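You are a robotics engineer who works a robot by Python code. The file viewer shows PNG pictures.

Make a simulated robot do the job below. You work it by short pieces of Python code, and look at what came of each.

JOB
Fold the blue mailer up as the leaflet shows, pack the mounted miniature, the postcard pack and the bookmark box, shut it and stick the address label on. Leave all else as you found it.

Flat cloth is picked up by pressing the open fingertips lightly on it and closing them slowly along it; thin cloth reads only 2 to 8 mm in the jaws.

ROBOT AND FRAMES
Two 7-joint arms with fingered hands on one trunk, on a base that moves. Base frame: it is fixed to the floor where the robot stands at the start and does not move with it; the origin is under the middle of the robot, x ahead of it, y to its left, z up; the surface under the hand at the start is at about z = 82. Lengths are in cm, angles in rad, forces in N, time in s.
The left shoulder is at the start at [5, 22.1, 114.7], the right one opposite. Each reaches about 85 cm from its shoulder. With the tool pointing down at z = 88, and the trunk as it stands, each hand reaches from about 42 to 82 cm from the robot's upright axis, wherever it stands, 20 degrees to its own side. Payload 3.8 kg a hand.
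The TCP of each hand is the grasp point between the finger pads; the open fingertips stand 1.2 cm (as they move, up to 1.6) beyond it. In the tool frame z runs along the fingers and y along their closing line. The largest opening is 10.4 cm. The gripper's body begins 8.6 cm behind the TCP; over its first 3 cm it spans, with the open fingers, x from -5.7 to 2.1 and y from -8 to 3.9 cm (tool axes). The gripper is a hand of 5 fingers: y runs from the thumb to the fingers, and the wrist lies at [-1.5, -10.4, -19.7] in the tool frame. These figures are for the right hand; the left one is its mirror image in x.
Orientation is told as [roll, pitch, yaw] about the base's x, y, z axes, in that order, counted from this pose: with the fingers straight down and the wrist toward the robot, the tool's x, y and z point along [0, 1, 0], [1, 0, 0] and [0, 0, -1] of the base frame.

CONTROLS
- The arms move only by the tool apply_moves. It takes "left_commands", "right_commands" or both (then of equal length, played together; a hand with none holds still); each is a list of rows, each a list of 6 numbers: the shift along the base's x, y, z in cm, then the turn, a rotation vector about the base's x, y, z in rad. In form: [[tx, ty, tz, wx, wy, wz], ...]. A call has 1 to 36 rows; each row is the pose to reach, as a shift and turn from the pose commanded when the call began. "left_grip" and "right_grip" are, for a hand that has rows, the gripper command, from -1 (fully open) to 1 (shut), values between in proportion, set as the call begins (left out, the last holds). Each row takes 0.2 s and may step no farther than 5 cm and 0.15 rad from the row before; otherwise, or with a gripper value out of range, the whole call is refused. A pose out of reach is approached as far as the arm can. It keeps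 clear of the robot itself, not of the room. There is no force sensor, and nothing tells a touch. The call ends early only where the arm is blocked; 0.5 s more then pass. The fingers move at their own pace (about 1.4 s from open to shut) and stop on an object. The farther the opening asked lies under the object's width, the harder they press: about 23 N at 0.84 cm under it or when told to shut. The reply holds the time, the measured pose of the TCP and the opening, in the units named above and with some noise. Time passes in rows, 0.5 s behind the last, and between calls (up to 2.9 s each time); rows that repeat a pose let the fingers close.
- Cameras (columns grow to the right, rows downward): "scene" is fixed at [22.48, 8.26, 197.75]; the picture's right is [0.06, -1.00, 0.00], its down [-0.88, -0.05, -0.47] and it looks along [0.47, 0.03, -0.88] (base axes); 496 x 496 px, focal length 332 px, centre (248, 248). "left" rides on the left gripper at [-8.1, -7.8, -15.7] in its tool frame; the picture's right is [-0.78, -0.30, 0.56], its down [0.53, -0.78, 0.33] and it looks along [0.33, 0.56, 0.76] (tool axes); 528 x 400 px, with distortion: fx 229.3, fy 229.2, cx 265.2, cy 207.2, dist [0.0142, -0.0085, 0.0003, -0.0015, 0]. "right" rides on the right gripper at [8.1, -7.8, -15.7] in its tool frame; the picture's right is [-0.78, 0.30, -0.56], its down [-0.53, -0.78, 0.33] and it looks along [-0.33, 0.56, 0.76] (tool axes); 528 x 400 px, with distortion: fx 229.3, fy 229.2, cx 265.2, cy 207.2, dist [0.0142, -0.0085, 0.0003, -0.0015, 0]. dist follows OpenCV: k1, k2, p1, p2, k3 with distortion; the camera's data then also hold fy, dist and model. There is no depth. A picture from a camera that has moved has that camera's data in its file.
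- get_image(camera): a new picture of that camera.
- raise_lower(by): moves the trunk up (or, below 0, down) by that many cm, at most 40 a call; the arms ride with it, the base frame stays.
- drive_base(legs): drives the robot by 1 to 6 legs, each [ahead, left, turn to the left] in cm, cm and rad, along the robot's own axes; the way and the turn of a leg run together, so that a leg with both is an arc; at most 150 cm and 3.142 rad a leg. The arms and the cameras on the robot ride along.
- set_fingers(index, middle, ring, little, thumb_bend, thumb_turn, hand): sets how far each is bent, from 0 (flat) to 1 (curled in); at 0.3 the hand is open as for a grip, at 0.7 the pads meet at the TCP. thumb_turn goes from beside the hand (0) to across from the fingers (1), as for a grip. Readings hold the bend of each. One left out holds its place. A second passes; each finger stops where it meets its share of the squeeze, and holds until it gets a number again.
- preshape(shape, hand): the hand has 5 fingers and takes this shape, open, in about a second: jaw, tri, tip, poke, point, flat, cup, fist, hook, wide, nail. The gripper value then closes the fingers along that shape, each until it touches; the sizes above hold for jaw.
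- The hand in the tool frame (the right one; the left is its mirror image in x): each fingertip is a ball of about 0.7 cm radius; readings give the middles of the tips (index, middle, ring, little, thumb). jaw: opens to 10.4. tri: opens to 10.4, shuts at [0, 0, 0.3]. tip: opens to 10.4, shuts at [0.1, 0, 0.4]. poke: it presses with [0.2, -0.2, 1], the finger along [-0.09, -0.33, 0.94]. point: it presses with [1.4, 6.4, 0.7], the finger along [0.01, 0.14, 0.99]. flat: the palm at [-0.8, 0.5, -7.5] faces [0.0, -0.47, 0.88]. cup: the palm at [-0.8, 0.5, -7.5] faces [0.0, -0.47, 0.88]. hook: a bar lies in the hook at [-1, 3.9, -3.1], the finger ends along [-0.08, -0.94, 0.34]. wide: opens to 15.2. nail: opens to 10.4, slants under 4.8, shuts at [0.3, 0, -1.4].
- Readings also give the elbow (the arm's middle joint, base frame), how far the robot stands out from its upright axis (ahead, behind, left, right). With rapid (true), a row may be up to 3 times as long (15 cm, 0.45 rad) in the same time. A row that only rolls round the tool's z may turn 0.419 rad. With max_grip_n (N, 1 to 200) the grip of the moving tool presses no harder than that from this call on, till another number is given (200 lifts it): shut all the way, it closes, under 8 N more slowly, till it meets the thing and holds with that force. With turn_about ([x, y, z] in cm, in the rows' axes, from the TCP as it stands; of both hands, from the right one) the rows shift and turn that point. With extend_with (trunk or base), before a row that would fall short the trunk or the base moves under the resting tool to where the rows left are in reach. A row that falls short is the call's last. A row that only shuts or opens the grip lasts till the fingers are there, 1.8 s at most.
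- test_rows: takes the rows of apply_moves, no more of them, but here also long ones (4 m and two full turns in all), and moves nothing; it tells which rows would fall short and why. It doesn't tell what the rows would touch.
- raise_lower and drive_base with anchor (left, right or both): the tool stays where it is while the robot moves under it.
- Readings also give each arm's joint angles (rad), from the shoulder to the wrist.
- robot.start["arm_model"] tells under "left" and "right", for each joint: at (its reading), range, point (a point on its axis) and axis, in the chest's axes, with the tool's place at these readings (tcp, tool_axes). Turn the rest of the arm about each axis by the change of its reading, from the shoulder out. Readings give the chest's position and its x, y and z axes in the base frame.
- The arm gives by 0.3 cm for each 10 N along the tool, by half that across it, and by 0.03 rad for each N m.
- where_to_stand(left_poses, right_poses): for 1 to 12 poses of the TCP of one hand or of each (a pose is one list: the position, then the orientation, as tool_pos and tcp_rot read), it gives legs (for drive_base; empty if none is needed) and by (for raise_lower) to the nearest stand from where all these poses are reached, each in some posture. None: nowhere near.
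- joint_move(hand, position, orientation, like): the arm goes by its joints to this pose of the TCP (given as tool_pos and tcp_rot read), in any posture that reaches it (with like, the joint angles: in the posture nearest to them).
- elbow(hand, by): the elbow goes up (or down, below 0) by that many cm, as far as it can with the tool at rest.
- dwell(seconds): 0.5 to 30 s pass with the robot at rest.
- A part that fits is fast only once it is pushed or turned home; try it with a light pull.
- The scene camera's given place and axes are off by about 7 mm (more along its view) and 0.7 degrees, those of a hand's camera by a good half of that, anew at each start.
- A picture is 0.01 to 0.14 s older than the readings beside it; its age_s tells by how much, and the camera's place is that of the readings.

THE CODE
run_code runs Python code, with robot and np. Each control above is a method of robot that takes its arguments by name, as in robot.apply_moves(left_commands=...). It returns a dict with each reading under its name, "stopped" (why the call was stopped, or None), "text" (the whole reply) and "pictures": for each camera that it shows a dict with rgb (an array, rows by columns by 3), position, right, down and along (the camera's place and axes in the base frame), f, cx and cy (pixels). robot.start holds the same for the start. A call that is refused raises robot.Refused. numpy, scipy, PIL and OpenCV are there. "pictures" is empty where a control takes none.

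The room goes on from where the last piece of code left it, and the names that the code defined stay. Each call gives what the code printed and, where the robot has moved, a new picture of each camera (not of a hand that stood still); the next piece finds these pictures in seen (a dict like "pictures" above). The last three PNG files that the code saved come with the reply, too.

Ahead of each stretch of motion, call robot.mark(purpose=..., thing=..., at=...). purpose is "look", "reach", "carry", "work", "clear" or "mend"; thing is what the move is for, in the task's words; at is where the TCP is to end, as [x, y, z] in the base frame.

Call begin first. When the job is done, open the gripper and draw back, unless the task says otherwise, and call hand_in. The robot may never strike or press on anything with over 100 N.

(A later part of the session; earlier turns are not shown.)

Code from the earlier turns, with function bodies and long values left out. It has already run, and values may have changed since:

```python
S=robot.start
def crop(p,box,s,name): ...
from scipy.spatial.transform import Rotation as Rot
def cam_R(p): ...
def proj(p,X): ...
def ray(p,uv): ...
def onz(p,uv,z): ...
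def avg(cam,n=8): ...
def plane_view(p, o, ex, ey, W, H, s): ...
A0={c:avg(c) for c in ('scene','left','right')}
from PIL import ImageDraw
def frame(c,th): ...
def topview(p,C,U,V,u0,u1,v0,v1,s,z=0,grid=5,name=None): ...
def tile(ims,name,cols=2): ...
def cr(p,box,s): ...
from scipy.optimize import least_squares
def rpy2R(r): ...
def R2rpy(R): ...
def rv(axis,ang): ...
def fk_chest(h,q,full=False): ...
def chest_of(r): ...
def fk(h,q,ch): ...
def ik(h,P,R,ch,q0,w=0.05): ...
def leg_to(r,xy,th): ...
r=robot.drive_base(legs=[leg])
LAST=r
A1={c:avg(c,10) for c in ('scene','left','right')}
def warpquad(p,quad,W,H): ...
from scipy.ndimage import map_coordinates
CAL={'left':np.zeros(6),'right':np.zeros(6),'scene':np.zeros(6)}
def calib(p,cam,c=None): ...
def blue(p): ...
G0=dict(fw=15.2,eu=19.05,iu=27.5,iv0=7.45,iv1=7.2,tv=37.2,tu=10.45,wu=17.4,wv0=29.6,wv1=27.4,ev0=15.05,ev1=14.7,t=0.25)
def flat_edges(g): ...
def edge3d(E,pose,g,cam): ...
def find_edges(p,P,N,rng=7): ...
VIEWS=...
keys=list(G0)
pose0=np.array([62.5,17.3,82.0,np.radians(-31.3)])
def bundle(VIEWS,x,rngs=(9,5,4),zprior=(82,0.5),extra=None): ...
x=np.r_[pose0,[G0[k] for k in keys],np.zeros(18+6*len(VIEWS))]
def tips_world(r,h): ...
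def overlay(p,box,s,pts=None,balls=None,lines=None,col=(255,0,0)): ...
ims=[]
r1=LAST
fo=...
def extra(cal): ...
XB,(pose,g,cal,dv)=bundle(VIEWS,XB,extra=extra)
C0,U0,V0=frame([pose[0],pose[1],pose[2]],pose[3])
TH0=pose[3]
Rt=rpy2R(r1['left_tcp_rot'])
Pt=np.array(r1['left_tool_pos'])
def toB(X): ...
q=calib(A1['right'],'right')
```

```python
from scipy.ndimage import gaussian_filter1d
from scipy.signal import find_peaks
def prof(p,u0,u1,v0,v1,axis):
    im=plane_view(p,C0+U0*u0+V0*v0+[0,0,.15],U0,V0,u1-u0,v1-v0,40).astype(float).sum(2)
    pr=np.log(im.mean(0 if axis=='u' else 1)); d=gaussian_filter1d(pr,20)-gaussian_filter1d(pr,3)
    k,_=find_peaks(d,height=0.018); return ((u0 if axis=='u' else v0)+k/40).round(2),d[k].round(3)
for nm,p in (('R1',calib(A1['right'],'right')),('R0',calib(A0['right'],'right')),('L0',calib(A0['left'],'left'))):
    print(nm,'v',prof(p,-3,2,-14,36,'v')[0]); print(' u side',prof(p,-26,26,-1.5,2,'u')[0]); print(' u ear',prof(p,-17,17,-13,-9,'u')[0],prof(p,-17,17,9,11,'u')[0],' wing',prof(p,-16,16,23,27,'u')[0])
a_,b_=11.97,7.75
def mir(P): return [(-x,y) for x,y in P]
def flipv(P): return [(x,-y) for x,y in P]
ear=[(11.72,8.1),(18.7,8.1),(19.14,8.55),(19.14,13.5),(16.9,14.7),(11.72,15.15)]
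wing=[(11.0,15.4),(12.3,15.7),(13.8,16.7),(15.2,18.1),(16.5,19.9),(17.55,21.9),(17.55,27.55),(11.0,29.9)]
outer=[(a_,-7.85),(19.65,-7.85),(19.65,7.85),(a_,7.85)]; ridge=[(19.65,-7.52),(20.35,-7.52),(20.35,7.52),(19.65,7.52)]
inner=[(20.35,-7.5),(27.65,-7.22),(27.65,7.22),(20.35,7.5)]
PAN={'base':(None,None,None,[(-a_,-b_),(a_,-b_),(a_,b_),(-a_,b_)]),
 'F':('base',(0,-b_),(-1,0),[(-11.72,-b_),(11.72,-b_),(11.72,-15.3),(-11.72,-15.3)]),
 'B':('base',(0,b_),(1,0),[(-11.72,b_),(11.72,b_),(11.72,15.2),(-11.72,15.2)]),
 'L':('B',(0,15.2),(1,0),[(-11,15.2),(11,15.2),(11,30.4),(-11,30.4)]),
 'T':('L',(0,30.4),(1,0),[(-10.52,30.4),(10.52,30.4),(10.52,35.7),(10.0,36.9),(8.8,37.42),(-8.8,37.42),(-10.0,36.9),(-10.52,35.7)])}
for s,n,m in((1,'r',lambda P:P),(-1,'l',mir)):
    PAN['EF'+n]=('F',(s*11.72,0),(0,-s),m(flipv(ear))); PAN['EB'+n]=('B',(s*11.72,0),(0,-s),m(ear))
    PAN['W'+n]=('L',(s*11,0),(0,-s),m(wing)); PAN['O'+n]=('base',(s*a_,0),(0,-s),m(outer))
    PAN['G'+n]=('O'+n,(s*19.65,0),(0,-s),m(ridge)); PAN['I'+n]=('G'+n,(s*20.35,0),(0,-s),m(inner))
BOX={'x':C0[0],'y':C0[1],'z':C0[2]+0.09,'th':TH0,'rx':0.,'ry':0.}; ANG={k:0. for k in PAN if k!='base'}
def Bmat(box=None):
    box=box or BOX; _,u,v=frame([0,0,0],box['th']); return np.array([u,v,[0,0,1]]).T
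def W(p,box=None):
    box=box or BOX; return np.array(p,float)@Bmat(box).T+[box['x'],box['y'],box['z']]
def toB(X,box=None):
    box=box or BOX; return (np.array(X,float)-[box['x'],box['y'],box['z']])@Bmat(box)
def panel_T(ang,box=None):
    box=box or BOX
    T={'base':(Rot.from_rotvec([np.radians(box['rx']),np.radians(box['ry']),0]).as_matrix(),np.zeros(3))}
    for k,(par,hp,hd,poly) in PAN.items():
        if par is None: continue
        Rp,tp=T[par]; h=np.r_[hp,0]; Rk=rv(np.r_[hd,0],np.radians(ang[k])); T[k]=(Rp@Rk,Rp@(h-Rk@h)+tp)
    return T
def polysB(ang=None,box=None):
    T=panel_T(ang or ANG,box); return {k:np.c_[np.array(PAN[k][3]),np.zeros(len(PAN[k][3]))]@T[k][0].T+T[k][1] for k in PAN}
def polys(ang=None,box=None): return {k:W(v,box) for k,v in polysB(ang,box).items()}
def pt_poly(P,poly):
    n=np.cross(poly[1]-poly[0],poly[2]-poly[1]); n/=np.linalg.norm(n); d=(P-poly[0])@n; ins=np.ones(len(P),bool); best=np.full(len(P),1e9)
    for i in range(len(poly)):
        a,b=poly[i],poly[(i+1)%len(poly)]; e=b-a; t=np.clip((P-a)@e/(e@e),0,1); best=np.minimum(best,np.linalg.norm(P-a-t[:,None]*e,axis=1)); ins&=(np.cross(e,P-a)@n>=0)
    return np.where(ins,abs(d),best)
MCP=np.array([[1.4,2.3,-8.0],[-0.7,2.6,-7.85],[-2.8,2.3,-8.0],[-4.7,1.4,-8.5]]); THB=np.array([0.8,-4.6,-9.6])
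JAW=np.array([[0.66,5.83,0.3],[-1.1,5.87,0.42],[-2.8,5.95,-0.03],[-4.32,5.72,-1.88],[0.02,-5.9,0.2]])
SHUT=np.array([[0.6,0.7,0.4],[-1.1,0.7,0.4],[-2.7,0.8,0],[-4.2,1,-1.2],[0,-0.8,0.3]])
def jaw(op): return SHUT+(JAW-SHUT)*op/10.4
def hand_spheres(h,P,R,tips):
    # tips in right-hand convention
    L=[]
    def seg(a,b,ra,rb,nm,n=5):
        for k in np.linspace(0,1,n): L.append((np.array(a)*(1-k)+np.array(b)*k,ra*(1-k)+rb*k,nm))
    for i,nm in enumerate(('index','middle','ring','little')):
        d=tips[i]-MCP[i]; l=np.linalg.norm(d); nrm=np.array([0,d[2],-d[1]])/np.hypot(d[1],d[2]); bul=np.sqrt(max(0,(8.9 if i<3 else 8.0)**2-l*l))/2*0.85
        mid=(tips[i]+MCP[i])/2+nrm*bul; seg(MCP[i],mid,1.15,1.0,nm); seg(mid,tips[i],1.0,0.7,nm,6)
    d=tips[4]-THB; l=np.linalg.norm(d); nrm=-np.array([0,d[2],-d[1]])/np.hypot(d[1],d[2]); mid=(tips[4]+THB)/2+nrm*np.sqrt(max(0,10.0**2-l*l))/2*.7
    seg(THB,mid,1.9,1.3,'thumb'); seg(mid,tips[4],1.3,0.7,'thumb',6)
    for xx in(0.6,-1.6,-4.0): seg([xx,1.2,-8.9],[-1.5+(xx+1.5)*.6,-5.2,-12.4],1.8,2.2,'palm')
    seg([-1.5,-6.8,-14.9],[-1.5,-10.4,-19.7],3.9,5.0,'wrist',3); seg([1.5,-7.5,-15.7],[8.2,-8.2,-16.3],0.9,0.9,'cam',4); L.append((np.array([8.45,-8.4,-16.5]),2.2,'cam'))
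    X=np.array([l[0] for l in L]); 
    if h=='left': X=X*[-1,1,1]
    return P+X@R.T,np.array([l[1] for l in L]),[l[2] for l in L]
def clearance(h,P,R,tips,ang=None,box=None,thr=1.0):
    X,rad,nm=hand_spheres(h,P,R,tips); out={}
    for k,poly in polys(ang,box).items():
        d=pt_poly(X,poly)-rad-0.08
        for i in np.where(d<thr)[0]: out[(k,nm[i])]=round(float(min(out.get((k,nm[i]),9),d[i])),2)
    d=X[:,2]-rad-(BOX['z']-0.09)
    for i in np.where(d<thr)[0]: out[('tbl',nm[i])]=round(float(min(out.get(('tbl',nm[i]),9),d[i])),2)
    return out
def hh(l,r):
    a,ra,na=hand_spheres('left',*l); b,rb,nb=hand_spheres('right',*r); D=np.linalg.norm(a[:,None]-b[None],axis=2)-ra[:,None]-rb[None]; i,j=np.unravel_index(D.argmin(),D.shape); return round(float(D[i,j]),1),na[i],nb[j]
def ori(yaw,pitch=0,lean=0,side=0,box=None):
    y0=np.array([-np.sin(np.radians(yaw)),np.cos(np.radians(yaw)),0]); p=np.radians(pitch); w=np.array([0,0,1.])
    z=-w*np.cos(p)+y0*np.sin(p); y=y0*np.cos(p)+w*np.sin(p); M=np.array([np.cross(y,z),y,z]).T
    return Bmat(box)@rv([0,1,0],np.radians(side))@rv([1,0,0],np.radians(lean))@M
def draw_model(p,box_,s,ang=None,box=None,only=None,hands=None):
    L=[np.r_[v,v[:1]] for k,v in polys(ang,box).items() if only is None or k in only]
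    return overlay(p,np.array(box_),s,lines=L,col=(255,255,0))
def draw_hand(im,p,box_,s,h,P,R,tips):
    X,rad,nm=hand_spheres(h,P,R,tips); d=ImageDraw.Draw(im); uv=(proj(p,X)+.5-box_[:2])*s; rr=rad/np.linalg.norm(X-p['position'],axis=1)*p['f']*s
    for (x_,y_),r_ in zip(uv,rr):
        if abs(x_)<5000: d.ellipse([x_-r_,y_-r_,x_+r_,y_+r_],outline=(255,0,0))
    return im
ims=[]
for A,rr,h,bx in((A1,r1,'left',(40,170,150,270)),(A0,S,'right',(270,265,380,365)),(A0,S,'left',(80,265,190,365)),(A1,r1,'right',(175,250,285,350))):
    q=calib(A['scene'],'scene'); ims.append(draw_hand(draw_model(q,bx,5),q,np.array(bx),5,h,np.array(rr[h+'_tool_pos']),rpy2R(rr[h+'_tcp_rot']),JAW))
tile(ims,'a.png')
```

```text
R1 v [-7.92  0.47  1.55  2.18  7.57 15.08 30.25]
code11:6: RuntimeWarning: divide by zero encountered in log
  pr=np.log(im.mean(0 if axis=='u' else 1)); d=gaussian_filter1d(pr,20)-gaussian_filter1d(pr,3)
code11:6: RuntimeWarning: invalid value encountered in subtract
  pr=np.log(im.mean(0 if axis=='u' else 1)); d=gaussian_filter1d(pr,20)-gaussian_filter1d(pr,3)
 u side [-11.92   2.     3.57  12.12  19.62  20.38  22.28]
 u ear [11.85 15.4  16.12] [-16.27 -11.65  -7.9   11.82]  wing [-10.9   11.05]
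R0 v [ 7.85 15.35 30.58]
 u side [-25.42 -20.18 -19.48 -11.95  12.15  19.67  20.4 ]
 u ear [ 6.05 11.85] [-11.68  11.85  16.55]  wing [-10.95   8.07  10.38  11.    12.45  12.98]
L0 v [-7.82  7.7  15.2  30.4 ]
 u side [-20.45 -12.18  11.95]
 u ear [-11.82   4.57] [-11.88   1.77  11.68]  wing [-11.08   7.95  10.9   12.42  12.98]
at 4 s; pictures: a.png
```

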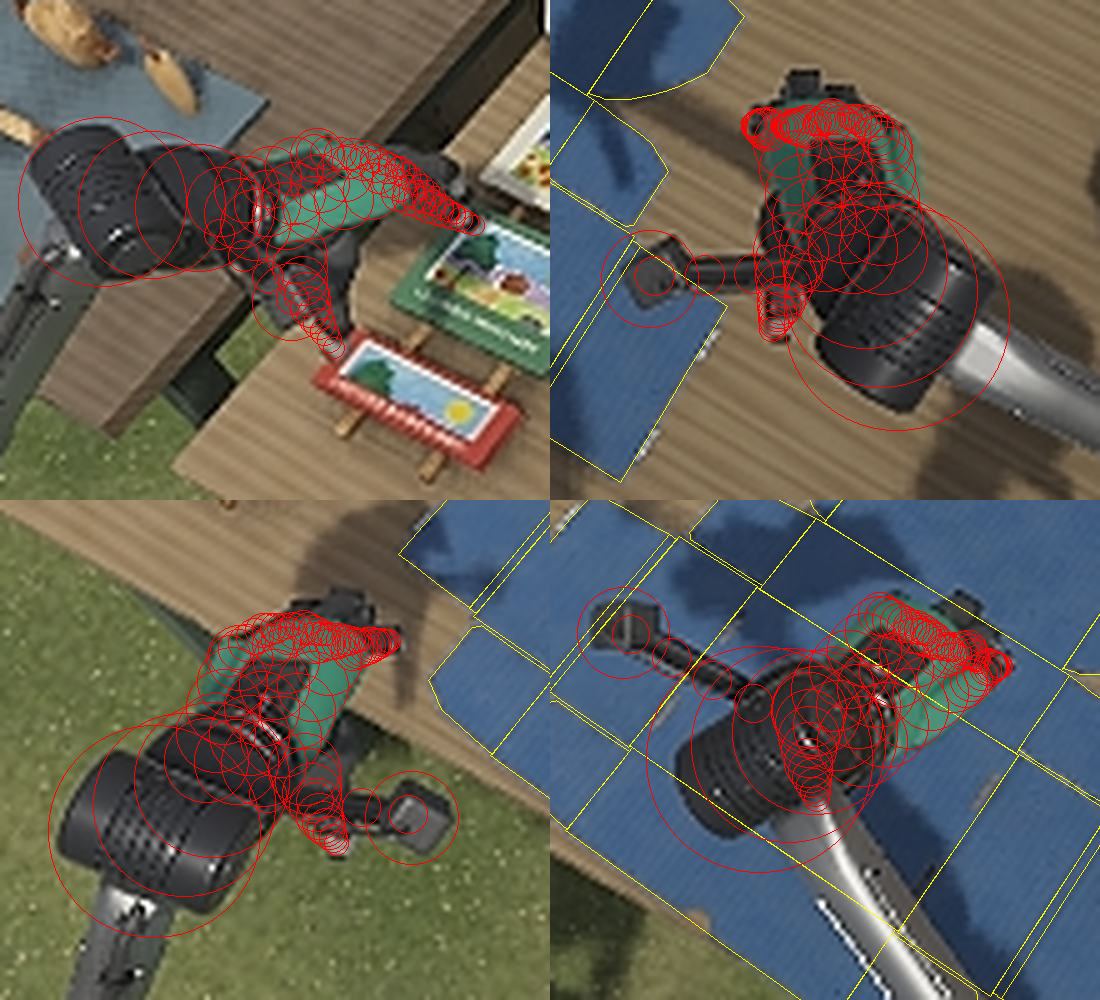

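```python
a_=12.03
PAN['base']=(None,None,None,[(-a_,-b_),(a_,-b_),(a_,b_),(-a_,b_)])
for s,n,m in((1,'r',lambda P:P),(-1,'l',mir)):
    PAN['O'+n]=('base',(s*a_,0),(0,-s),m([(a_,-7.85),(19.65,-7.85),(19.65,7.85),(a_,7.85)]))
THB=np.array([0.8,-3.2,-8.4]); FL=[8.9,10.2,9.9,8.3]
def hand_spheres(h,P,R,tips):
    L=[]; tips=np.array(tips)
    def seg(a,b,ra,rb,nm,n=5):
        for k in np.linspace(0,1,n): L.append((np.array(a)*(1-k)+np.array(b)*k,ra*(1-k)+rb*k,nm))
    for i,nm in enumerate(('index','middle','ring','little')):
        d=tips[i]-MCP[i]; l=np.linalg.norm(d); nrm=np.array([0,d[2],-d[1]])/np.hypot(d[1],d[2]); bul=np.sqrt(max(0,FL[i]**2-l*l))/2*0.85
        mid=(tips[i]+MCP[i])/2+nrm*bul; seg(MCP[i],mid,1.15,1.0,nm); seg(mid,tips[i],1.0,0.7,nm,7)
    d=tips[4]-THB; l=np.linalg.norm(d); nrm=-np.array([0,d[2],-d[1]])/np.hypot(d[1],d[2]); mid=(tips[4]+THB)/2+nrm*np.sqrt(max(0,9.3**2-l*l))/2*.7
    seg(THB,mid,2.1,1.4,'thumb'); seg(mid,tips[4],1.4,0.7,'thumb',7)
    for xx in(0.6,-1.6,-4.0): seg([xx,1.6,-8.9],[-1.5+(xx+1.5)*.6,-5.2,-12.4],1.8,2.2,'palm')
    seg([-1.5,-6.8,-14.9],[-1.5,-10.4,-19.7],3.9,4.8,'wrist',3); seg([1.5,-7.5,-15.7],[8.2,-8.2,-16.3],0.9,0.9,'cam',4); L.append((np.array([8.45,-8.4,-16.5]),2.0,'cam'))
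    X=np.array([l[0] for l in L])
    if h=='left': X=X*[-1,1,1]
    return P+X@R.T,np.array([l[1] for l in L]),[l[2] for l in L]
def meas(r,h): return np.array(r[h+'_tool_pos']),rpy2R(r[h+'_tcp_rot'])
def tipsR(h,r=None):
    t=np.array((r or LAST)[h+'_fingertips']); return t*[-1,1,1] if h=='left' else t
CMD={h:meas(LAST,h) for h in('left','right')}
def place(h,pB,R,tool_pt=(0,0,0),box=None):
    t=np.array(tool_pt,float)*([-1,1,1] if h=='left' else 1); return W(pB,box)-R@t,R
def dense(start,wps,vs=2.5,ws=0.11,ease=True,n=None,rnd=0.0):
    # polyline through waypoints; each waypoint (P,R) or (P,R,step_cm)
    Ps=[start[0]]+[w[0] for w in wps]; Rs=[start[1]]+[w[1] for w in wps]; T=[0]
    for i,w in enumerate(wps):
        v=w[2] if len(w)>2 else vs
        T.append(T[-1]+max(np.linalg.norm(Ps[i+1]-Ps[i])/v,Rot.from_matrix(Rs[i+1]@Rs[i].T).magnitude()/ws,1e-3))
    T=np.array(T); 
    if n is None: n=int(np.ceil(T[-1]+(1.5 if ease else 0)))
    k=np.arange(1,n+1)/n
    if ease and n>=4:
        sp=np.ones(n); sp[0]=sp[-1]=0.45; sp[1]=sp[-2]=0.85; k=np.cumsum(sp)/sp.sum()
    out=[]
    for t in k*T[-1]:
        i=min(np.searchsorted(T,t,'right')-1,len(wps)-1); f=(t-T[i])/(T[i+1]-T[i])
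        out.append((Ps[i]*(1-f)+Ps[i+1]*f,Rot.from_rotvec(f*Rot.from_matrix(Rs[i+1]@Rs[i].T).as_rotvec()).as_matrix()@Rs[i]))
    return out
def rows_of(h,poses): return [[*map(float,p-CMD[h][0]),*map(float,Rot.from_matrix(R@CMD[h][1].T).as_rotvec())] for p,R in poses]
def both(L,Rr,**k):
    a=dense(CMD['left'],L,**k); b=dense(CMD['right'],Rr,**k); n=max(len(a),len(b)); return dense(CMD['left'],L,n=n,**k),dense(CMD['right'],Rr,n=n,**k)
def test(left=None,right=None):
    kw={}
    for h,p in(('left',left),('right',right)):
        if p is not None:
            if len(p)>36: p=[p[int(i)] for i in np.linspace(0,len(p)-1,36).round()]
            kw[h+'_commands']=rows_of(h,p)
    t=robot.test_rows(**kw); print('TEST',t['text'])
def status(r=None):
    r=r or LAST
    for h in('left','right'):
        P,R=meas(r,h); e=Bmat().T@(P-CMD[h][0]); er=Rot.from_matrix(R@CMD[h][1].T).as_rotvec()
        print(h,'tcpB',toB(P).round(2),'err',e.round(2),(Bmat().T@er).round(3),'w',r[h+'_grip_width'],r[h+'_shape'],'q',r[h+'_joint angles'],'elb',toB(r[h+'_elbow']).round(0))
        print('   tipsB',toB(tips_world(r,h)).round(2).tolist()); print('   tips',r[h+'_fingertips'],r[h+'_bend'])
    print('t',r['time_s'],'stopped',r['stopped'],'chest',r['chest position'])
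def go(left=None,right=None,quiet=False,**kw):
    global LAST
    n=max(len(p) for p in(left,right) if p is not None)
    if left is not None: left=list(left)+[left[-1]]*(n-len(left))
    if right is not None: right=list(right)+[right[-1]]*(n-len(right))
    for i in range(0,n,36):
        k=dict(kw) if i==0 else {a:b for a,b in kw.items() if not a.endswith('_grip')}
        for h,p in(('left',left),('right',right)):
            if p is not None: k[h+'_commands']=rows_of(h,p[i:i+36])
        r=robot.apply_moves(**k); LAST=r
        for h,p in(('left',left),('right',right)):
            if p is not None: CMD[h]=p[i:i+36][-1][:2]
        extra_=[l for l in r['text'].split('\n') if not l.startswith(('left_','right_','time_s','trunk travel','robot x','stands out','chest '))]
        if extra_: print('NOTE',extra_)
        if r['stopped']:
            print('STOPPED',r['stopped'])
            for h,p in(('left',left),('right',right)):
                if p is not None: CMD[h]=meas(r,h)
            break
    if not quiet: status()
    return r
def simq(h,poses,q=None):
    q=np.array(LAST[h+'_joint angles']) if q is None else q; ch=chest_of(LAST); worst=0
    for P,R in [p[:2] for p in poses]:
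        q,e=ik(h,P,R,ch,q); worst=max(worst,e)
    return q.round(2),round(worst,2)
def gval(op): return float(np.clip(1-2*op/10.4,-1,1))
def hold_pose(h,uv,yaw,lean,op,press=0.0,pitch=0,tips=None):
    R=ori(yaw,pitch,lean); t=(jaw(op) if tips is None else tips)*([-1,1,1] if h=='left' else 1); z=(t@R.T)[:,2]
    return W([uv[0],uv[1],0.08+0.7-z.min()-press]),R
an=dict(ANG,F=115,B=115)
for yaw,lean,uv,op in((-90,20,(-3,0.5),10.4),(-70,15,(-3,0),10.4),(-60,10,(-3,-0.5),9),(-45,5,(-3,-1),8),(-75,15,(-3,-0.3),9)):
    P,R=hold_pose('left',uv,yaw,lean,op); print(yaw,lean,toB(P+(jaw(op)*[-1,1,1])@R.T).round(1).tolist()); print('  ',clearance('left',P,R,jaw(op),an),simq('left',dense(CMD['left'],[(P,R)])))
for yaw,pit in((0,30),(20,30),(40,30)):
    p=place('right',(9,-16,0),ori(yaw,pit),(0,-2.5,-0.5)); pp=dense(CMD['right'],[p]); print(yaw,pit,simq('right',pp)); test(right=pp)
```

```text
-90 20 [[2.8, -0.0, 0.8], [2.9, 1.7, 1.3], [3.0, 3.1, 2.3], [2.7, 3.9, 4.5], [-8.9, 0.5, 1.1]]
   {('base', 'index'): 0.0, ('base', 'middle'): 0.49, ('base', 'thumb'): 0.31, ('F', 'index'): 0.35, ('F', 'thumb'): 0.19, ('B', 'little'): 0.38, ('L', 'little'): -0.63, ('L', 'palm'): -0.61, ('L', 'wrist'): -1.35, ('T', 'wrist'): -0.96, ('Wl', 'wrist'): -1.41, ('tbl', 'index'): 0.17, ('tbl', 'middle'): 0.66, ('tbl', 'thumb'): 0.48} (array([ 0.85,  0.43, -0.75,  1.58,  1.08, -1.19, -1.  ]), np.float64(0.0))
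-70 15 [[2.7, 1.4, 1.6], [2.1, 3.0, 1.9], [1.6, 4.5, 2.7], [0.9, 5.3, 4.9], [-8.5, -1.9, 0.8]]
   {('base', 'index'): 0.79, ('base', 'thumb'): 0.0, ('F', 'thumb'): -0.83, ('B', 'ring'): 0.13, ('B', 'little'): -0.88, ('L', 'ring'): -0.11, ('L', 'little'): -1.19, ('L', 'palm'): -1.28, ('L', 'wrist'): 0.5, ('T', 'wrist'): 0.63, ('Wl', 'wrist'): 0.46, ('tbl', 'index'): 0.96, ('tbl', 'thumb'): 0.17} (array([ 0.79,  0.46, -0.74,  1.68,  0.93, -1.11, -0.57]), np.float64(0.0))
-60 10 [[1.8, 1.5, 1.5], [0.9, 3.1, 1.6], [0.2, 4.5, 2.3], [-0.7, 5.4, 4.3], [-7.5, -3.0, 0.8]]
   {('base', 'index'): 0.7, ('base', 'middle'): 0.87, ('base', 'thumb'): -0.0, ('F', 'thumb'): -1.27, ('B', 'ring'): -0.32, ('B', 'little'): -0.83, ('L', 'middle'): 0.96, ('L', 'ring'): -0.58, ('L', 'little'): -1.17, ('L', 'palm'): -1.44, ('L', 'wrist'): 0.86, ('T', 'wrist'): 0.91, ('Wl', 'wrist'): 0.86, ('tbl', 'index'): 0.87, ('tbl', 'thumb'): 0.17} (array([ 0.78,  0.45, -0.74,  1.71,  0.85, -1.14, -0.34]), np.float64(0.0))
-45 5 [[0.7, 1.8, 1.2], [-0.5, 3.1, 1.2], [-1.6, 4.3, 1.8], [-2.8, 5.1, 3.6], [-6.3, -4.3, 0.8]]
   {('base', 'index'): 0.44, ('base', 'middle'): 0.46, ('base', 'thumb'): 0.0, ('F', 'thumb'): -1.47, ('B', 'middle'): 0.29, ('B', 'ring'): -0.93, ('B', 'little'): -0.95, ('L', 'middle'): 0.3, ('L', 'ring'): -0.8, ('L', 'little'): -1.13, ('L', 'palm'): -1.26, ('tbl', 'index'): 0.61, ('tbl', 'middle'): 0.63, ('tbl', 'thumb'): 0.17} (array([ 0.77,  0.44, -0.75,  1.75,  0.69, -1.19,  0.01]), np.float64(0.0))
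-75 15 [[2.1, 0.5, 1.2], [1.7, 2.1, 1.6], [1.4, 3.6, 2.4], [0.8, 4.5, 4.5], [-8.0, -1.6, 0.8]]
   {('base', 'index'): 0.44, ('base', 'middle'): 0.78, ('base', 'thumb'): 0.0, ('F', 'thumb'): -0.8, ('B', 'ring'): 0.93, ('B', 'little'): -0.26, ('L', 'ring'): 0.69, ('L', 'little'): -0.8, ('L', 'palm'): -0.91, ('L', 'wrist'): 0.11, ('T', 'wrist'): 0.29, ('Wl', 'wrist'): 0.06, ('tbl', 'index'): 0.61, ('tbl', 'middle'): 0.95, ('tbl', 'thumb'): 0.17} (array([ 0.8 ,  0.45, -0.73,  1.66,  0.98, -1.14, -0.67]), np.float64(0.0))
0 30 (array([ 2.03,  0.21, -2.55,  2.35, -2.84,  1.64, -0.57]), np.float64(2.46))
TEST right hand would fall short: row 11, 12, 13 (row 11: joint 3, 5 at its end (1 is at the shoulder); short by 0.7 cm and 0.017 rad; another posture of the arm reaches the last pose; with extend_with the robot looks for a place from which the rows are in reach)
right fingertips at the last pose, as now bent (base frame): [[51.1, 14.7, 85.4], [50.4, 13.2, 85.4], [49.3, 11.8, 85.7], [47.6, 11.1, 87.2], [42.1, 19.4, 79.6]]
20 30 (array([ 2.21,  0.15, -2.55,  2.4 , -2.84,  1.39, -0.67]), np.float64(7.99))
TEST right hand would fall short: row 9, 10, 11, 12, 13 (row 9: joint 5 at its end (1 is at the shoulder); short by 1.1 cm and 0.017 rad; another posture of the arm reaches the last pose; with extend_with the robot looks for a place from which the rows are in reach)
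right fingertips at the last pose, as now bent (base frame): [[51.9, 17.2, 85.4], [51.7, 15.5, 85.4], [51.2, 13.9, 85.7], [49.8, 12.6, 87.2], [41.8, 18.6, 79.6]]
40 30 (array([ 0.04,  0.97, -0.55,  2.32, -2.84,  0.44, -2.7 ]), np.float64(0.0))
TEST every row is in reach
right fingertips at the last pose, as now bent (base frame): [[51.7, 19.9, 85.4], [52.1, 18.2, 85.4], [52.2, 16.5, 85.7], [51.3, 14.8, 87.2], [41.7, 17.7, 79.6]]
at 4 s; pictures: scene
```

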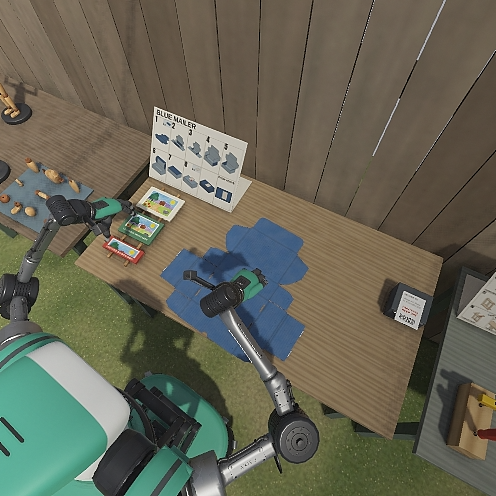

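```python
ch=chest_of(LAST)
qn=np.array([0.6,0.6,-0.5,2.0,0.9,-1.2,0.0])
for yaw,pit in((0,0),(0,20),(20,10),(30,15),(45,15),(30,30)):
    for pB in((12,-17,12),(9,-16,0),(9,-6,6)):
        P,R=place('right',pB,ori(yaw,pit),(0,-2.5,-0.5)); q,e=ik('right',P,R,ch,qn); pts=fk('right',q,ch)[2]
        print(yaw,pit,pB,q.round(2),round(e,2),'elb',toB(pts[3]).round(0),'wr',toB(pts[5]).round(0))
for yaw,pit,pB in((55,30,(16.5,19.8,0.5)),(55,45,(16.5,19.8,0.5)),(90,20,(28,0,0.5)),(90,0,(13,0,4))):
    P,R=place('right',pB,ori(yaw,pit),(0,-2.5,-0.5)); q,e=ik('right',P,R,ch,qn); pts=fk('right',q,ch)[2]
    print(yaw,pit,pB,q.round(2),round(e,2),'elb',toB(pts[3]).round(0),'wr',toB(pts[5]).round(0))
```

```text
0 0 (12, -17, 12) [ 0.67  0.68 -0.63  2.45  0.48 -1.87  0.94] 0.0 elb [ 39. -37.  13.] wr [ 13. -25.  31.]
0 0 (9, -16, 0) [ 0.35  0.53 -0.7   2.26  0.08 -1.59  0.84] 0.0 elb [ 35. -43.   8.] wr [ 10. -24.  19.]
0 0 (9, -6, 6) [ 0.67  0.39 -0.63  1.98  0.25 -1.65  0.71] 0.0 elb [ 31. -35.  10.] wr [ 10. -14.  25.]
0 20 (12, -17, 12) [ 0.32  0.39 -0.54  2.49 -0.15 -1.66  0.62] 3.49 elb [ 31. -43.   6.] wr [ 12. -28.  27.]
0 20 (9, -16, 0) [-0.01  0.45 -0.62  2.37 -0.41 -1.23  0.8 ] 0.0 elb [ 33. -52.   6.] wr [ 10. -30.  15.]
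0 20 (9, -6, 6) [ 0.4   0.38 -0.59  2.17 -0.14 -1.36  0.7 ] 0.0 elb [ 31. -41.   7.] wr [ 10. -20.  21.]
20 10 (12, -17, 12) [ 0.31  0.39 -0.29  2.49  0.37 -1.67  0.28] 1.23 elb [ 32. -43.   6.] wr [ 17. -26.  30.]
20 10 (9, -16, 0) [ 0.13  0.56 -0.53  2.34  0.16 -1.22  0.46] 0.0 elb [ 36. -48.   7.] wr [ 14. -26.  18.]
20 10 (9, -6, 6) [ 0.54  0.5  -0.55  2.08  0.39 -1.33  0.41] 0.0 elb [ 34. -38.   9.] wr [ 14. -16.  24.]
30 15 (12, -17, 12) [ 0.21  0.38 -0.17  2.49  0.54 -1.52  0.06] 1.57 elb [ 32. -46.   6.] wr [ 20. -25.  29.]
30 15 (9, -16, 0) [ 0.05  0.62 -0.45  2.34  0.31 -1.02  0.26] 0.0 elb [ 37. -50.   8.] wr [ 17. -26.  17.]
30 15 (9, -6, 6) [ 0.48  0.55 -0.5   2.1   0.53 -1.15  0.22] 0.0 elb [ 36. -40.  10.] wr [ 17. -16.  23.]
45 15 (12, -17, 12) [ 0.25  0.79 -0.2   2.48  0.95 -1.23  0.07] 0.0 elb [ 42. -45.  12.] wr [ 22. -25.  29.]
45 15 (9, -16, 0) [ 0.14  0.75 -0.46  2.28  0.68 -0.91  0.  ] 0.0 elb [ 41. -48.  11.] wr [ 19. -24.  17.]
45 15 (9, -6, 6) [ 0.54  0.62 -0.5   2.02  0.87 -1.08 -0.08] 0.0 elb [ 38. -39.  11.] wr [ 19. -14.  23.]
30 30 (12, -17, 12) [ 0.02  0.82 -0.17  2.49  0.61 -0.84  0.28] 3.68 elb [ 43. -50.  12.] wr [ 23. -27.  24.]
30 30 (9, -16, 0) [-0.26  0.45 -0.27  2.36  0.32 -0.65 -0.02] 0.0 elb [ 34. -58.   7.] wr [ 19. -30.  13.]
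30 30 (9, -6, 6) [ 0.23  0.51 -0.36  2.17  0.45 -0.84  0.11] 0.0 elb [ 35. -46.   7.] wr [ 19. -20.  19.]
55 30 (16.5, 19.8, 0.5) [ 1.31  0.18 -0.51  0.19  1.79 -0.95 -1.6 ] 2.92 elb [ 26. -23.  24.] wr [30.  8. 14.]
55 45 (16.5, 19.8, 0.5) [ 1.23  0.18 -0.25  0.19  1.89 -1.03 -1.84] 3.29 elb [ 26. -24.  22.] wr [32.  6. 10.]
90 20 (28, 0, 0.5) [ 0.93  0.59 -0.41  0.9   1.69 -1.66 -1.6 ] 0.0 elb [ 37. -31.  17.] wr [42.  1. 16.]
90 0 (13, 0, 4) [ 0.99  0.44 -0.65  1.31  1.36 -1.53 -1.07] 0.0 elb [ 33. -29.  17.] wr [21.  1. 23.]
at 4 s; pictures: none, as the robot has not moved
```

```python
P,R=place('right',(12,-16,9),ori(35,10),(0,-2.5,-0.5)); q,e=ik('right',P,R,ch,np.array([0.3,0.7,-0.45,2.3,0.6,-1.2,0.1])); print(q,e)
q0=np.array(LAST['right_joint angles']); mn=[]
for k in np.linspace(0,1,11):
    p_,r_,pts=fk('right',q0*(1-k)+q*k,ch); X,rad,_=hand_spheres('right',p_,r_,JAW); mn.append((X[:,2]-rad).min()-BOX['z']); print(toB(p_).round(0),round(mn[-1],1),end=' | ')
if min(mn)>4 and e<0.1:
    robot.mark(purpose='reach',thing='front wall of the blue mailer',at=[float(v) for v in P])
    LAST=robot.preshape(shape='nail',hand='right')
    LAST=robot.joint_move(hand='right',position=[float(v) for v in P],orientation=[float(v) for v in R2rpy(R)],like=[float(v) for v in q])
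    CMD['right']=(P,R); print(); status()
```

```text
[ 0.286  0.723 -0.318  2.441  0.703 -1.323  0.229] 3.489739997549146e-05
[ 8. -3. 27.] 26.1 | [-2. -9. 26.] 22.9 | [ -8. -14.  30.] 24.4 | [-10. -17.  38.] 29.4 | [ -8. -16.  45.] 32.4 | [ -3. -11.  48.] 30.3 | [ 2. -5. 46.] 26.5 | [ 7. -1. 38.] 21.5 | [ 9. -0. 28.] 19.6 | [10. -5. 17.] 13.3 | [ 11. -14.   9.] 7.0 | 
left tcpB [-37.09  -6.34  25.8 ] err [ 0.06 -0.01  0.02] [0.002 0.002 0.001] w 10.37 jaw q [0.785, 1.073, -0.019, 1.972, 1.101, -1.74, 0.365] elb [-48. -39.  24.]
   tipsB [[-36.38, -0.51, 25.52], [-38.14, -0.49, 25.4], [-39.84, -0.29, 25.85], [-41.36, -0.61, 27.65], [-37.15, -12.21, 25.59]]
   tips [[-0.66, 5.83, 0.28], [1.1, 5.84, 0.4], [2.81, 6.02, -0.05], [4.32, 5.69, -1.85], [0.01, -5.87, 0.21]] [0.3, 0.3, 0.3, 0.3, 0.3, 0.97]
right tcpB [ 10.53 -13.86   8.96] err [-0.01  0.06  0.02] [ 0.003 -0.004  0.001] w 10.4 nail q [0.297, 0.731, -0.33, 2.44, 0.703, -1.319, 0.236] elb [ 40. -45.  11.]
   tipsB [[7.18, -9.12, 9.81], [11.94, -14.24, 13.57], [13.5, -13.8, 14.3], [14.49, -13.38, 14.9], [13.86, -18.6, 7.74]]
   tips [[0.01, 5.86, 0.17], [-0.96, -0.31, -4.73], [-2.49, -0.71, -5.54], [-3.55, -0.83, -6.16], [0.0, -5.92, 0.19]] [0.3, 0.93, 0.95, 0.96, 0.3, 0.97]
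t 8.8 stopped None chest [16.3, 45.72, 115.14]
at 9 s; pictures: scene, right
```

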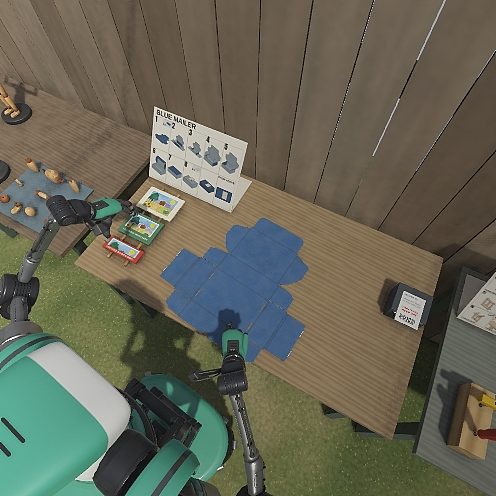

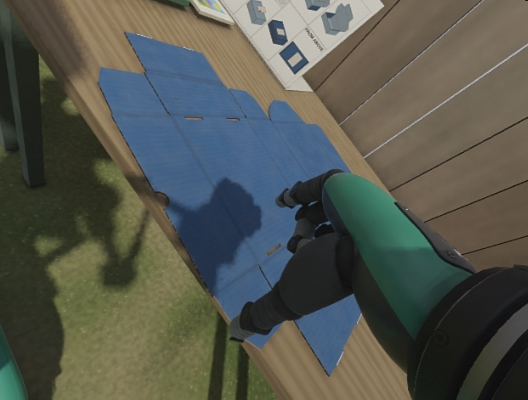

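```python
def hold2(h,pt,pi,lean,press,tips=JAW,box=None):
    t=np.array(tips)*([-1,1,1] if h=='left' else 1); d=t[0]-t[4]; d/=np.linalg.norm(d)
    zt=np.array([0,0,1.]); zt-=d*(zt@d); zt/=np.linalg.norm(zt); Mt=np.array([np.cross(d,zt),d,zt]).T
    e=np.r_[np.array(pi)-np.array(pt),0.]; e/=np.linalg.norm(e); zb=rv(e,np.radians(lean)*np.sign(e[0]))@np.array([0,0,-1.])
    R=Bmat(box)@np.array([np.cross(e,zb),e,zb]).T@Mt.T; mid=(np.array(pt)+np.array(pi))/2
    return W([mid[0],mid[1],0.78-press],box)-R@(t[0]+t[4])/2,R
HL=lambda press,lean=18: hold2('left',(-9.3,1.0),(2.4,0.3),lean,press)
P,R=HL(0); print(toB(P+(JAW*[-1,1,1])@R.T).round(1).tolist(),clearance('left',P,R,JAW,dict(ANG,F=110,B=105)))
RF=ori(30,25); TH=(0,-2.6,-0.6)
pr=place('right',(9.5,-17.5,2.5),RF,TH)
Lp,Rp=both([(HL(0)[0]+W([-8,-2,10])-W([0,0,0]),rv([0,0,1],0.25)@R),HL(-1.2)],[pr],vs=3.0,ws=0.12)
test(Lp,Rp); print(len(Lp),hh((*HL(0),JAW),(*pr,tipsR('right'))))
robot.mark(purpose='reach',thing='base and front wall of the blue mailer',at=[float(v) for v in HL(0)[0]])
r=go(Lp,Rp,right_grip=gval(4.0))
```

```text
[[2.4, 0.3, 0.8], [2.5, 2.0, 1.2], [2.5, 3.5, 2.2], [2.3, 4.4, 4.4], [-9.3, 1.0, 0.8]] {('base', 'index'): 0.0, ('base', 'middle'): 0.43, ('base', 'thumb'): 0.0, ('L', 'little'): 0.85, ('L', 'palm'): 0.92, ('tbl', 'index'): 0.17, ('tbl', 'middle'): 0.6, ('tbl', 'thumb'): 0.17}
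TEST every row is in reach
left fingertips at the last pose, as now bent (base frame): [[61.7, 15.3, 83.9], [63.0, 14.4, 84.4], [64.3, 13.5, 85.3], [65.2, 13.4, 87.5], [68.3, 25.0, 83.9]]
right fingertips at the last pose, as now bent (base frame): [[50.7, 18.3, 87.2], [43.1, 17.5, 89.1], [42.3, 15.9, 89.7], [42.0, 14.8, 90.2], [40.0, 18.5, 82.2]]
17 (8.6, 'index', 'index')
NOTE ["left joints allow a turn about the tool's z of: [2.443, -2.269]", "right joints allow a turn about the tool's z of: [0.698, -5.061]"]
left tcpB [-3.43  0.88  2.29] err [-0.01 -0.01 -0.03] [ 0.006 -0.005  0.001] w 10.37 jaw q [0.874, 0.433, -0.717, 1.555, 1.15, -1.22, -1.023] elb [-32. -30.  14.]
   tipsB [[2.4, 0.29, 1.99], [2.42, 2.0, 2.43], [2.58, 3.48, 3.4], [2.19, 4.35, 5.57], [-9.29, 1.01, 1.92]]
   tips [[-0.66, 5.83, 0.28], [1.1, 5.84, 0.4], [2.81, 6.02, -0.05], [4.32, 5.69, -1.85], [0.01, -5.87, 0.21]] [0.3, 0.3, 0.3, 0.3, 0.3, 0.97]
right tcpB [  8.19 -15.23   3.08] err [-0.    0.01  0.03] [0.001 0.002 0.001] w 4.05 nail q [-0.141, 0.665, -0.347, 2.463, 0.243, -0.813, 0.283] elb [ 39. -54.   9.]
   tipsB [[7.08, -13.75, 5.51], [10.16, -16.83, 7.23], [11.76, -16.58, 7.74], [12.95, -16.37, 8.3], [9.71, -17.99, 3.29]]
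   tips [[0.22, 2.7, -1.42], [-0.9, -0.38, -4.76], [-2.41, -0.7, -5.47], [-3.55, -0.83, -6.16], [0.06, -2.76, -1.52]] [0.64, 0.93, 0.95, 0.96, 0.43, 1.0]
t 12.8 stopped None chest [16.28, 45.71, 115.14]
at 13 s; pictures: scene, right, left
```

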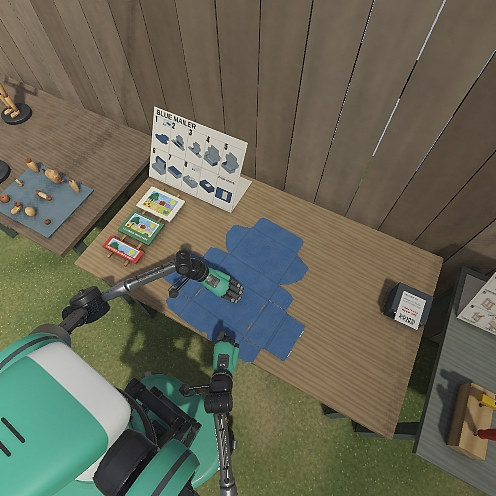

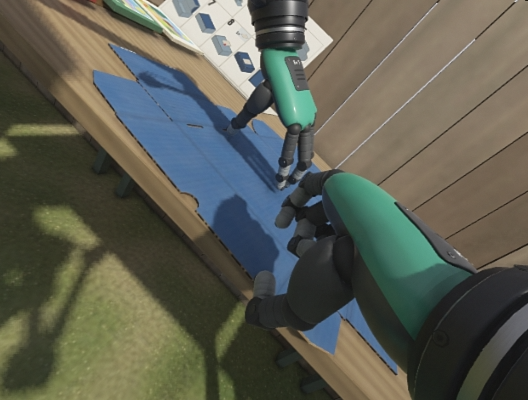

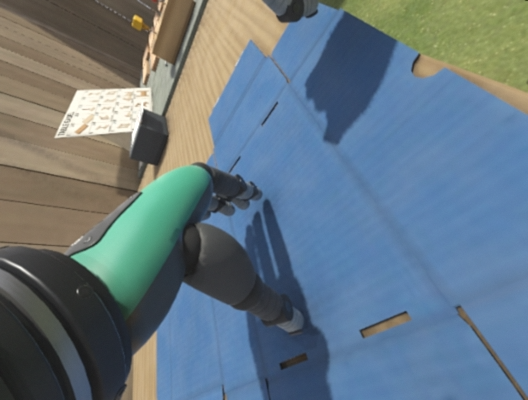

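```python
A2={c:avg(c,8) for c in ('left','right')}; r2=LAST
VIEWS+= [('left',A2['left']),('right',A2['right'])]
XB=np.r_[XB,np.zeros(12)]
XB,(pose,g,cal,dv)=bundle(VIEWS,XB,extra=extra)
print(pose,np.degrees(pose[3]),{k:round(float(v),2) for k,v in g.items()},cal,dv[2:],sep='\n')
q=calib(A2['right'],'right',cal['right'])
tile([overlay(q,np.array((230,170,330,340)),6,balls=tips_world(r2,'right')),overlay(q,np.array((215,60,330,200)),6,balls=tips_world(r2,'left'))],'a.png')
draw_model(q,(80,30,410,390),3).save('b.png')
draw_model(calib(A2['left'],'left',cal['left']),(140,0,528,400),2.7).save('c.png')
```

```text
[(114, 0.09), (116, 0.08), (71, 0.1), (52, 0.09), (83, 0.13), (90, 0.1), (40, 0.17), (64, 0.15)]
[62.563 17.587 82.064 -0.54 ]
-30.959328783421643
{'fw': 15.24, 'eu': 19.1, 'iu': 27.57, 'iv0': 7.48, 'iv1': 7.2, 'tv': 37.33, 'tu': 10.49, 'wu': 17.52, 'wv0': 29.82, 'wv1': 27.47, 'ev0': 15.04, 'ev1': 14.7, 't': 0.0}
{'left': array([-0.011,  0.146, -0.189,  0.006,  0.01 , -0.008]), 'right': array([-0.02 , -0.248, -0.027,  0.001, -0.005,  0.001]), 'scene': array([-0.129,  0.055,  0.095, -0.001, -0.001, -0.002])}
[[ 0.02   0.023 -0.027 -0.     0.001 -0.   ]
 [ 0.03  -0.022 -0.019  0.     0.001 -0.   ]
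 [-0.057 -0.017 -0.019 -0.    -0.002  0.   ]
 [ 0.019 -0.041 -0.007  0.001  0.    -0.   ]
 [-0.196  0.143  0.013 -0.    -0.002  0.   ]
 [-0.15   0.057 -0.009 -0.    -0.001  0.   ]]
at 13 s; pictures: a.png, b.png, c.png
```

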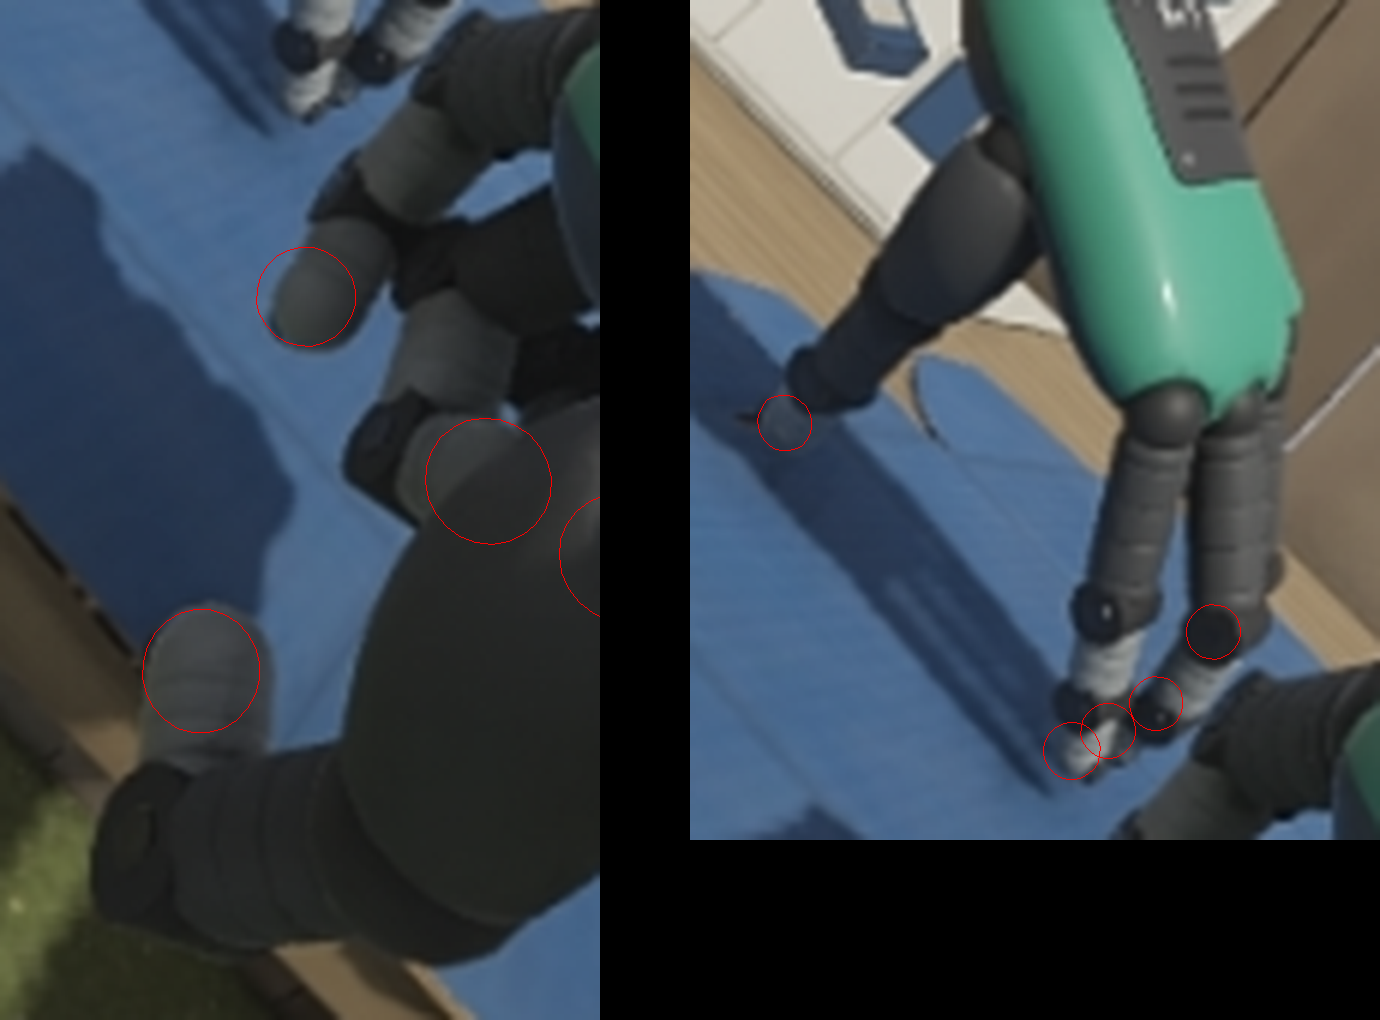

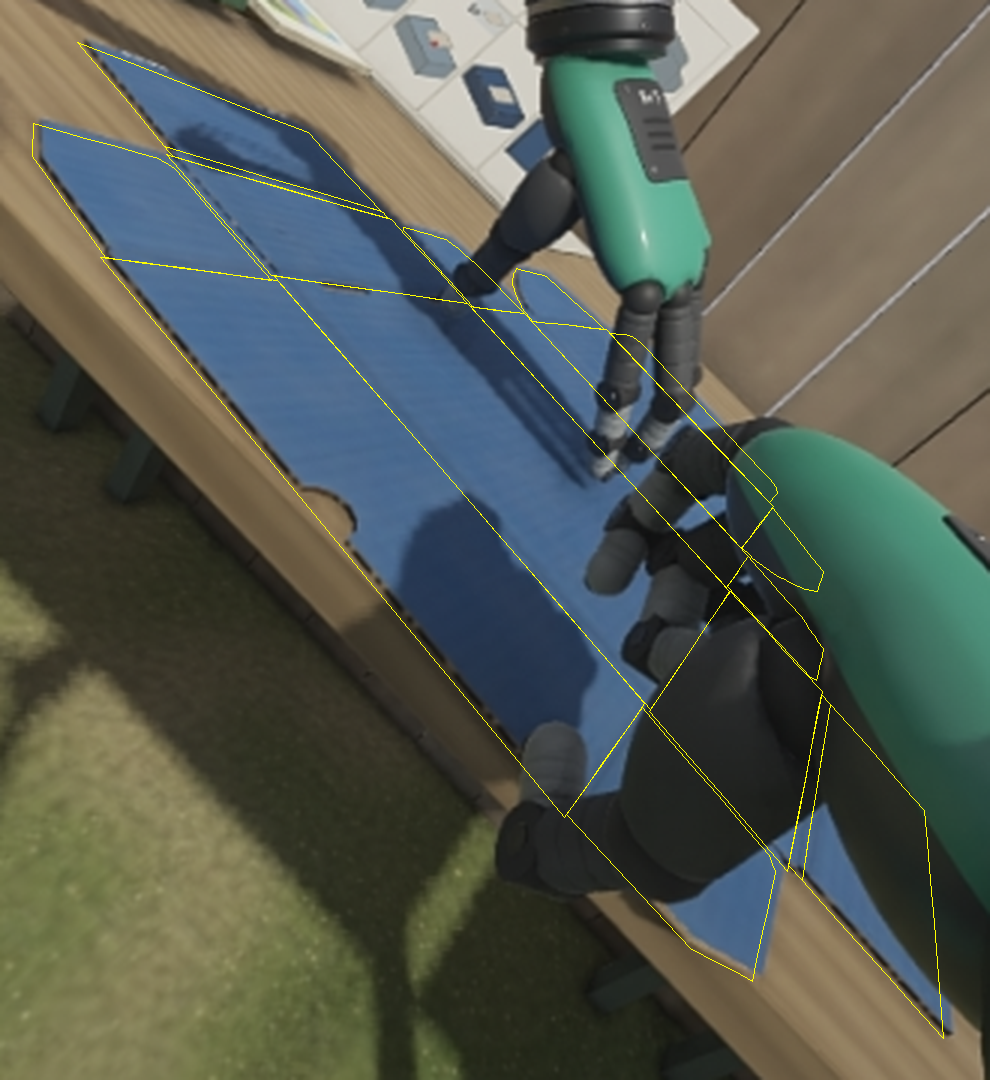

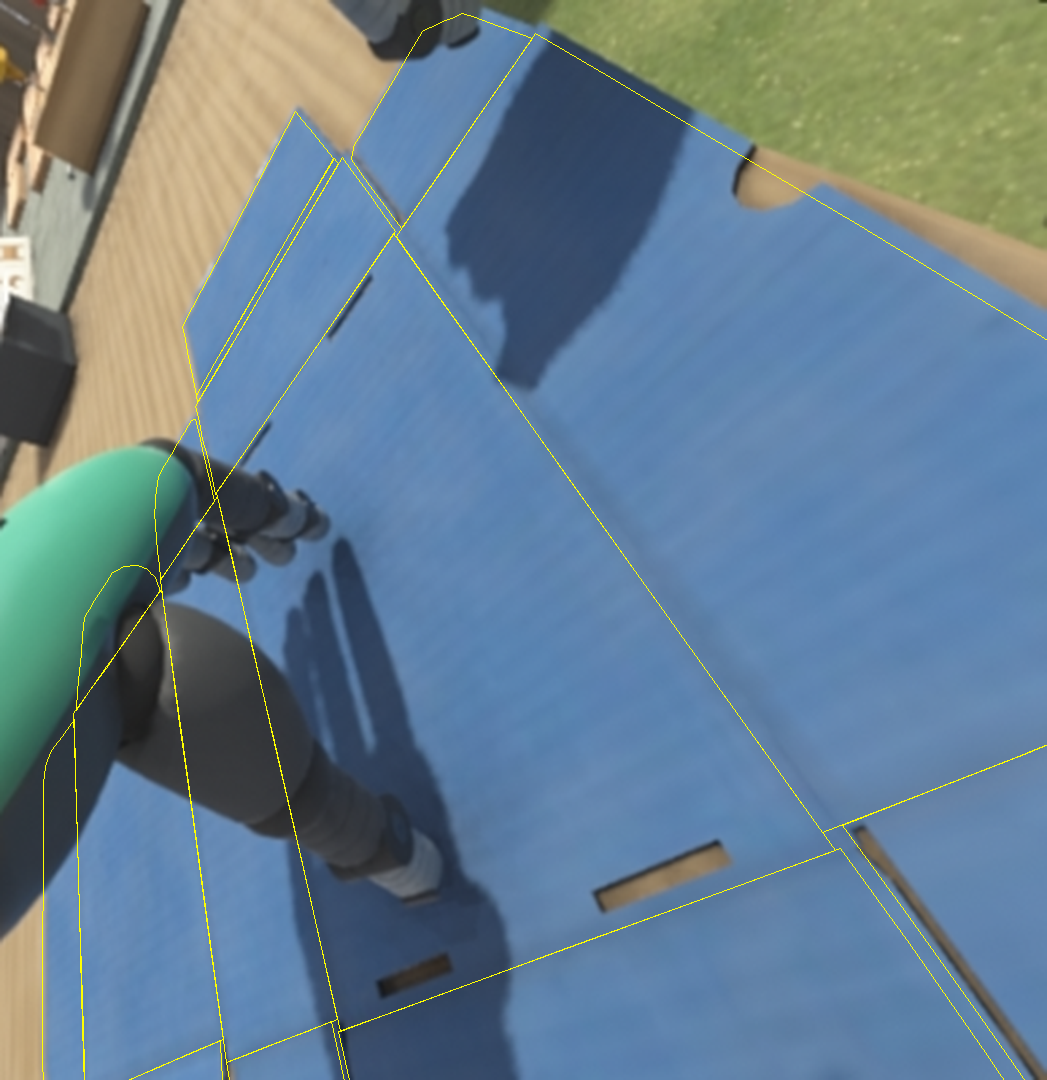

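```python
CAL.update({k:v.copy() for k,v in cal.items()})
BOX.update(x=pose[0],y=pose[1],z=pose[2]-0.1,th=pose[3])
q=calib(A2['right'],'right'); Pt,Rt=meas(r2,'right')
for nm,uv,xx in (('thIP',(251.2,309.5),0.95),('DIP',(286,203),1.0)):
    o=Rt.T@(q['position']-Pt); d=Rt.T@ray(q,uv)[0]; print(nm,o+d*(xx-o[0])/d[0])
TH=tipsR('right')[4].copy(); NAIL4=tipsR('right').copy()
def fw_pt(u,th,rho,off=0.8):
    ph=np.radians(th)-np.arcsin(off/rho); return (u,-b_-rho*np.cos(ph),rho*np.sin(ph))
wps=[place('right',(9.6,-16.9,-0.4),ori(30,25),TH)+(2,),place('right',(9.5,-16.3,-1.0),ori(30,25),TH)+(1.2,),place('right',(9.5,-15.4,-1.0),ori(30,25),TH)+(0.7,)]
Rp=dense(CMD['right'],wps); Lp=dense(CMD['left'],[HL(0.4)+(0.4,)],n=len(Rp))
robot.mark(purpose='reach',thing='front wall of the blue mailer',at=[float(v) for v in Rp[-1][0]])
r=go(Lp,Rp)
def arc_front(ths,rhos,pits,u=9.5,yaw=30,v=1.0): return [place('right',fw_pt(u,t,ro),ori(yaw,p),TH)+(v,) for t,ro,p in zip(ths,rhos,pits)]
ths=np.arange(5,106,10); wps=arc_front(ths,np.interp(ths,[0,15,60,105],[7.6,7.2,6.4,6.2]),np.interp(ths,[0,105],[25,10]))
Rp=dense(CMD['right'],wps); test(right=Rp)
for t,w in list(zip(ths,wps))[::2]: print(t,clearance('right',w[0],w[1],NAIL4,dict(ANG,F=t),thr=0.5),hh((*CMD['left'],JAW),(w[0],w[1],NAIL4)))
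```

```text
thIP [ 0.95  -5.053 -2.762]
DIP [ 1.     3.254 -2.887]
NOTE ["left joints allow a turn about the tool's z of: [2.443, -2.094]", "right joints allow a turn about the tool's z of: [0.698, -5.061]"]
left tcpB [-3.37  0.85  1.18] err [ 0.05 -0.04  0.45] [ 0.011 -0.003  0.001] w 9.89 jaw q [0.859, 0.429, -0.726, 1.543, 1.14, -1.197, -1.038] elb [-33. -31.  13.]
   tipsB [[2.41, 0.41, 0.81], [2.48, 1.97, 1.31], [2.64, 3.44, 2.29], [2.26, 4.3, 4.46], [-9.53, 1.19, 0.99]]
   tips [[-0.53, 5.77, 0.38], [1.1, 5.84, 0.4], [2.81, 6.02, -0.05], [4.32, 5.69, -1.85], [0.26, -6.16, 0.1]] [0.3, 0.3, 0.3, 0.3, 0.33, 0.98]
right tcpB [  8.07 -12.84  -1.1 ] err [ 0.09 -0.19  0.11] [0.001 0.002 0.002] w 4.05 nail q [-0.087, 0.627, -0.405, 2.295, 0.239, -0.705, 0.248] elb [ 38. -53.   8.]
   tipsB [[6.96, -11.36, 1.33], [10.04, -14.43, 3.05], [11.64, -14.18, 3.55], [12.84, -13.97, 4.12], [9.6, -15.71, -0.99]]
   tips [[0.22, 2.7, -1.42], [-0.9, -0.38, -4.76], [-2.41, -0.7, -5.47], [-3.55, -0.83, -6.16], [0.12, -2.89, -1.48]] [0.64, 0.93, 0.95, 0.96, 0.43, 1.0]
t 14.5 stopped None chest [16.08, 45.93, 115.21]
TEST every row is in reach
right fingertips at the last pose, as now bent (base frame): [[57.1, 13.1, 88.9], [53.5, 12.0, 91.7], [53.0, 10.4, 92.4], [52.8, 9.3, 93.1], [51.7, 13.1, 88.1]]
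5 {('F', 'thumb'): -0.22, ('tbl', 'thumb'): -0.76} (8.6, 'index', 'index')
25 {('F', 'thumb'): -0.2} (7.7, 'index', 'index')
45 {('F', 'thumb'): -0.02} (6.7, 'index', 'index')
65 {('F', 'thumb'): 0.02} (5.7, 'palm', 'index')
85 {('F', 'thumb'): 0.02} (4.8, 'middle', 'index')
105 {('F', 'thumb'): 0.02} (3.3, 'middle', 'index')
at 14 s; pictures: scene, right, left
```

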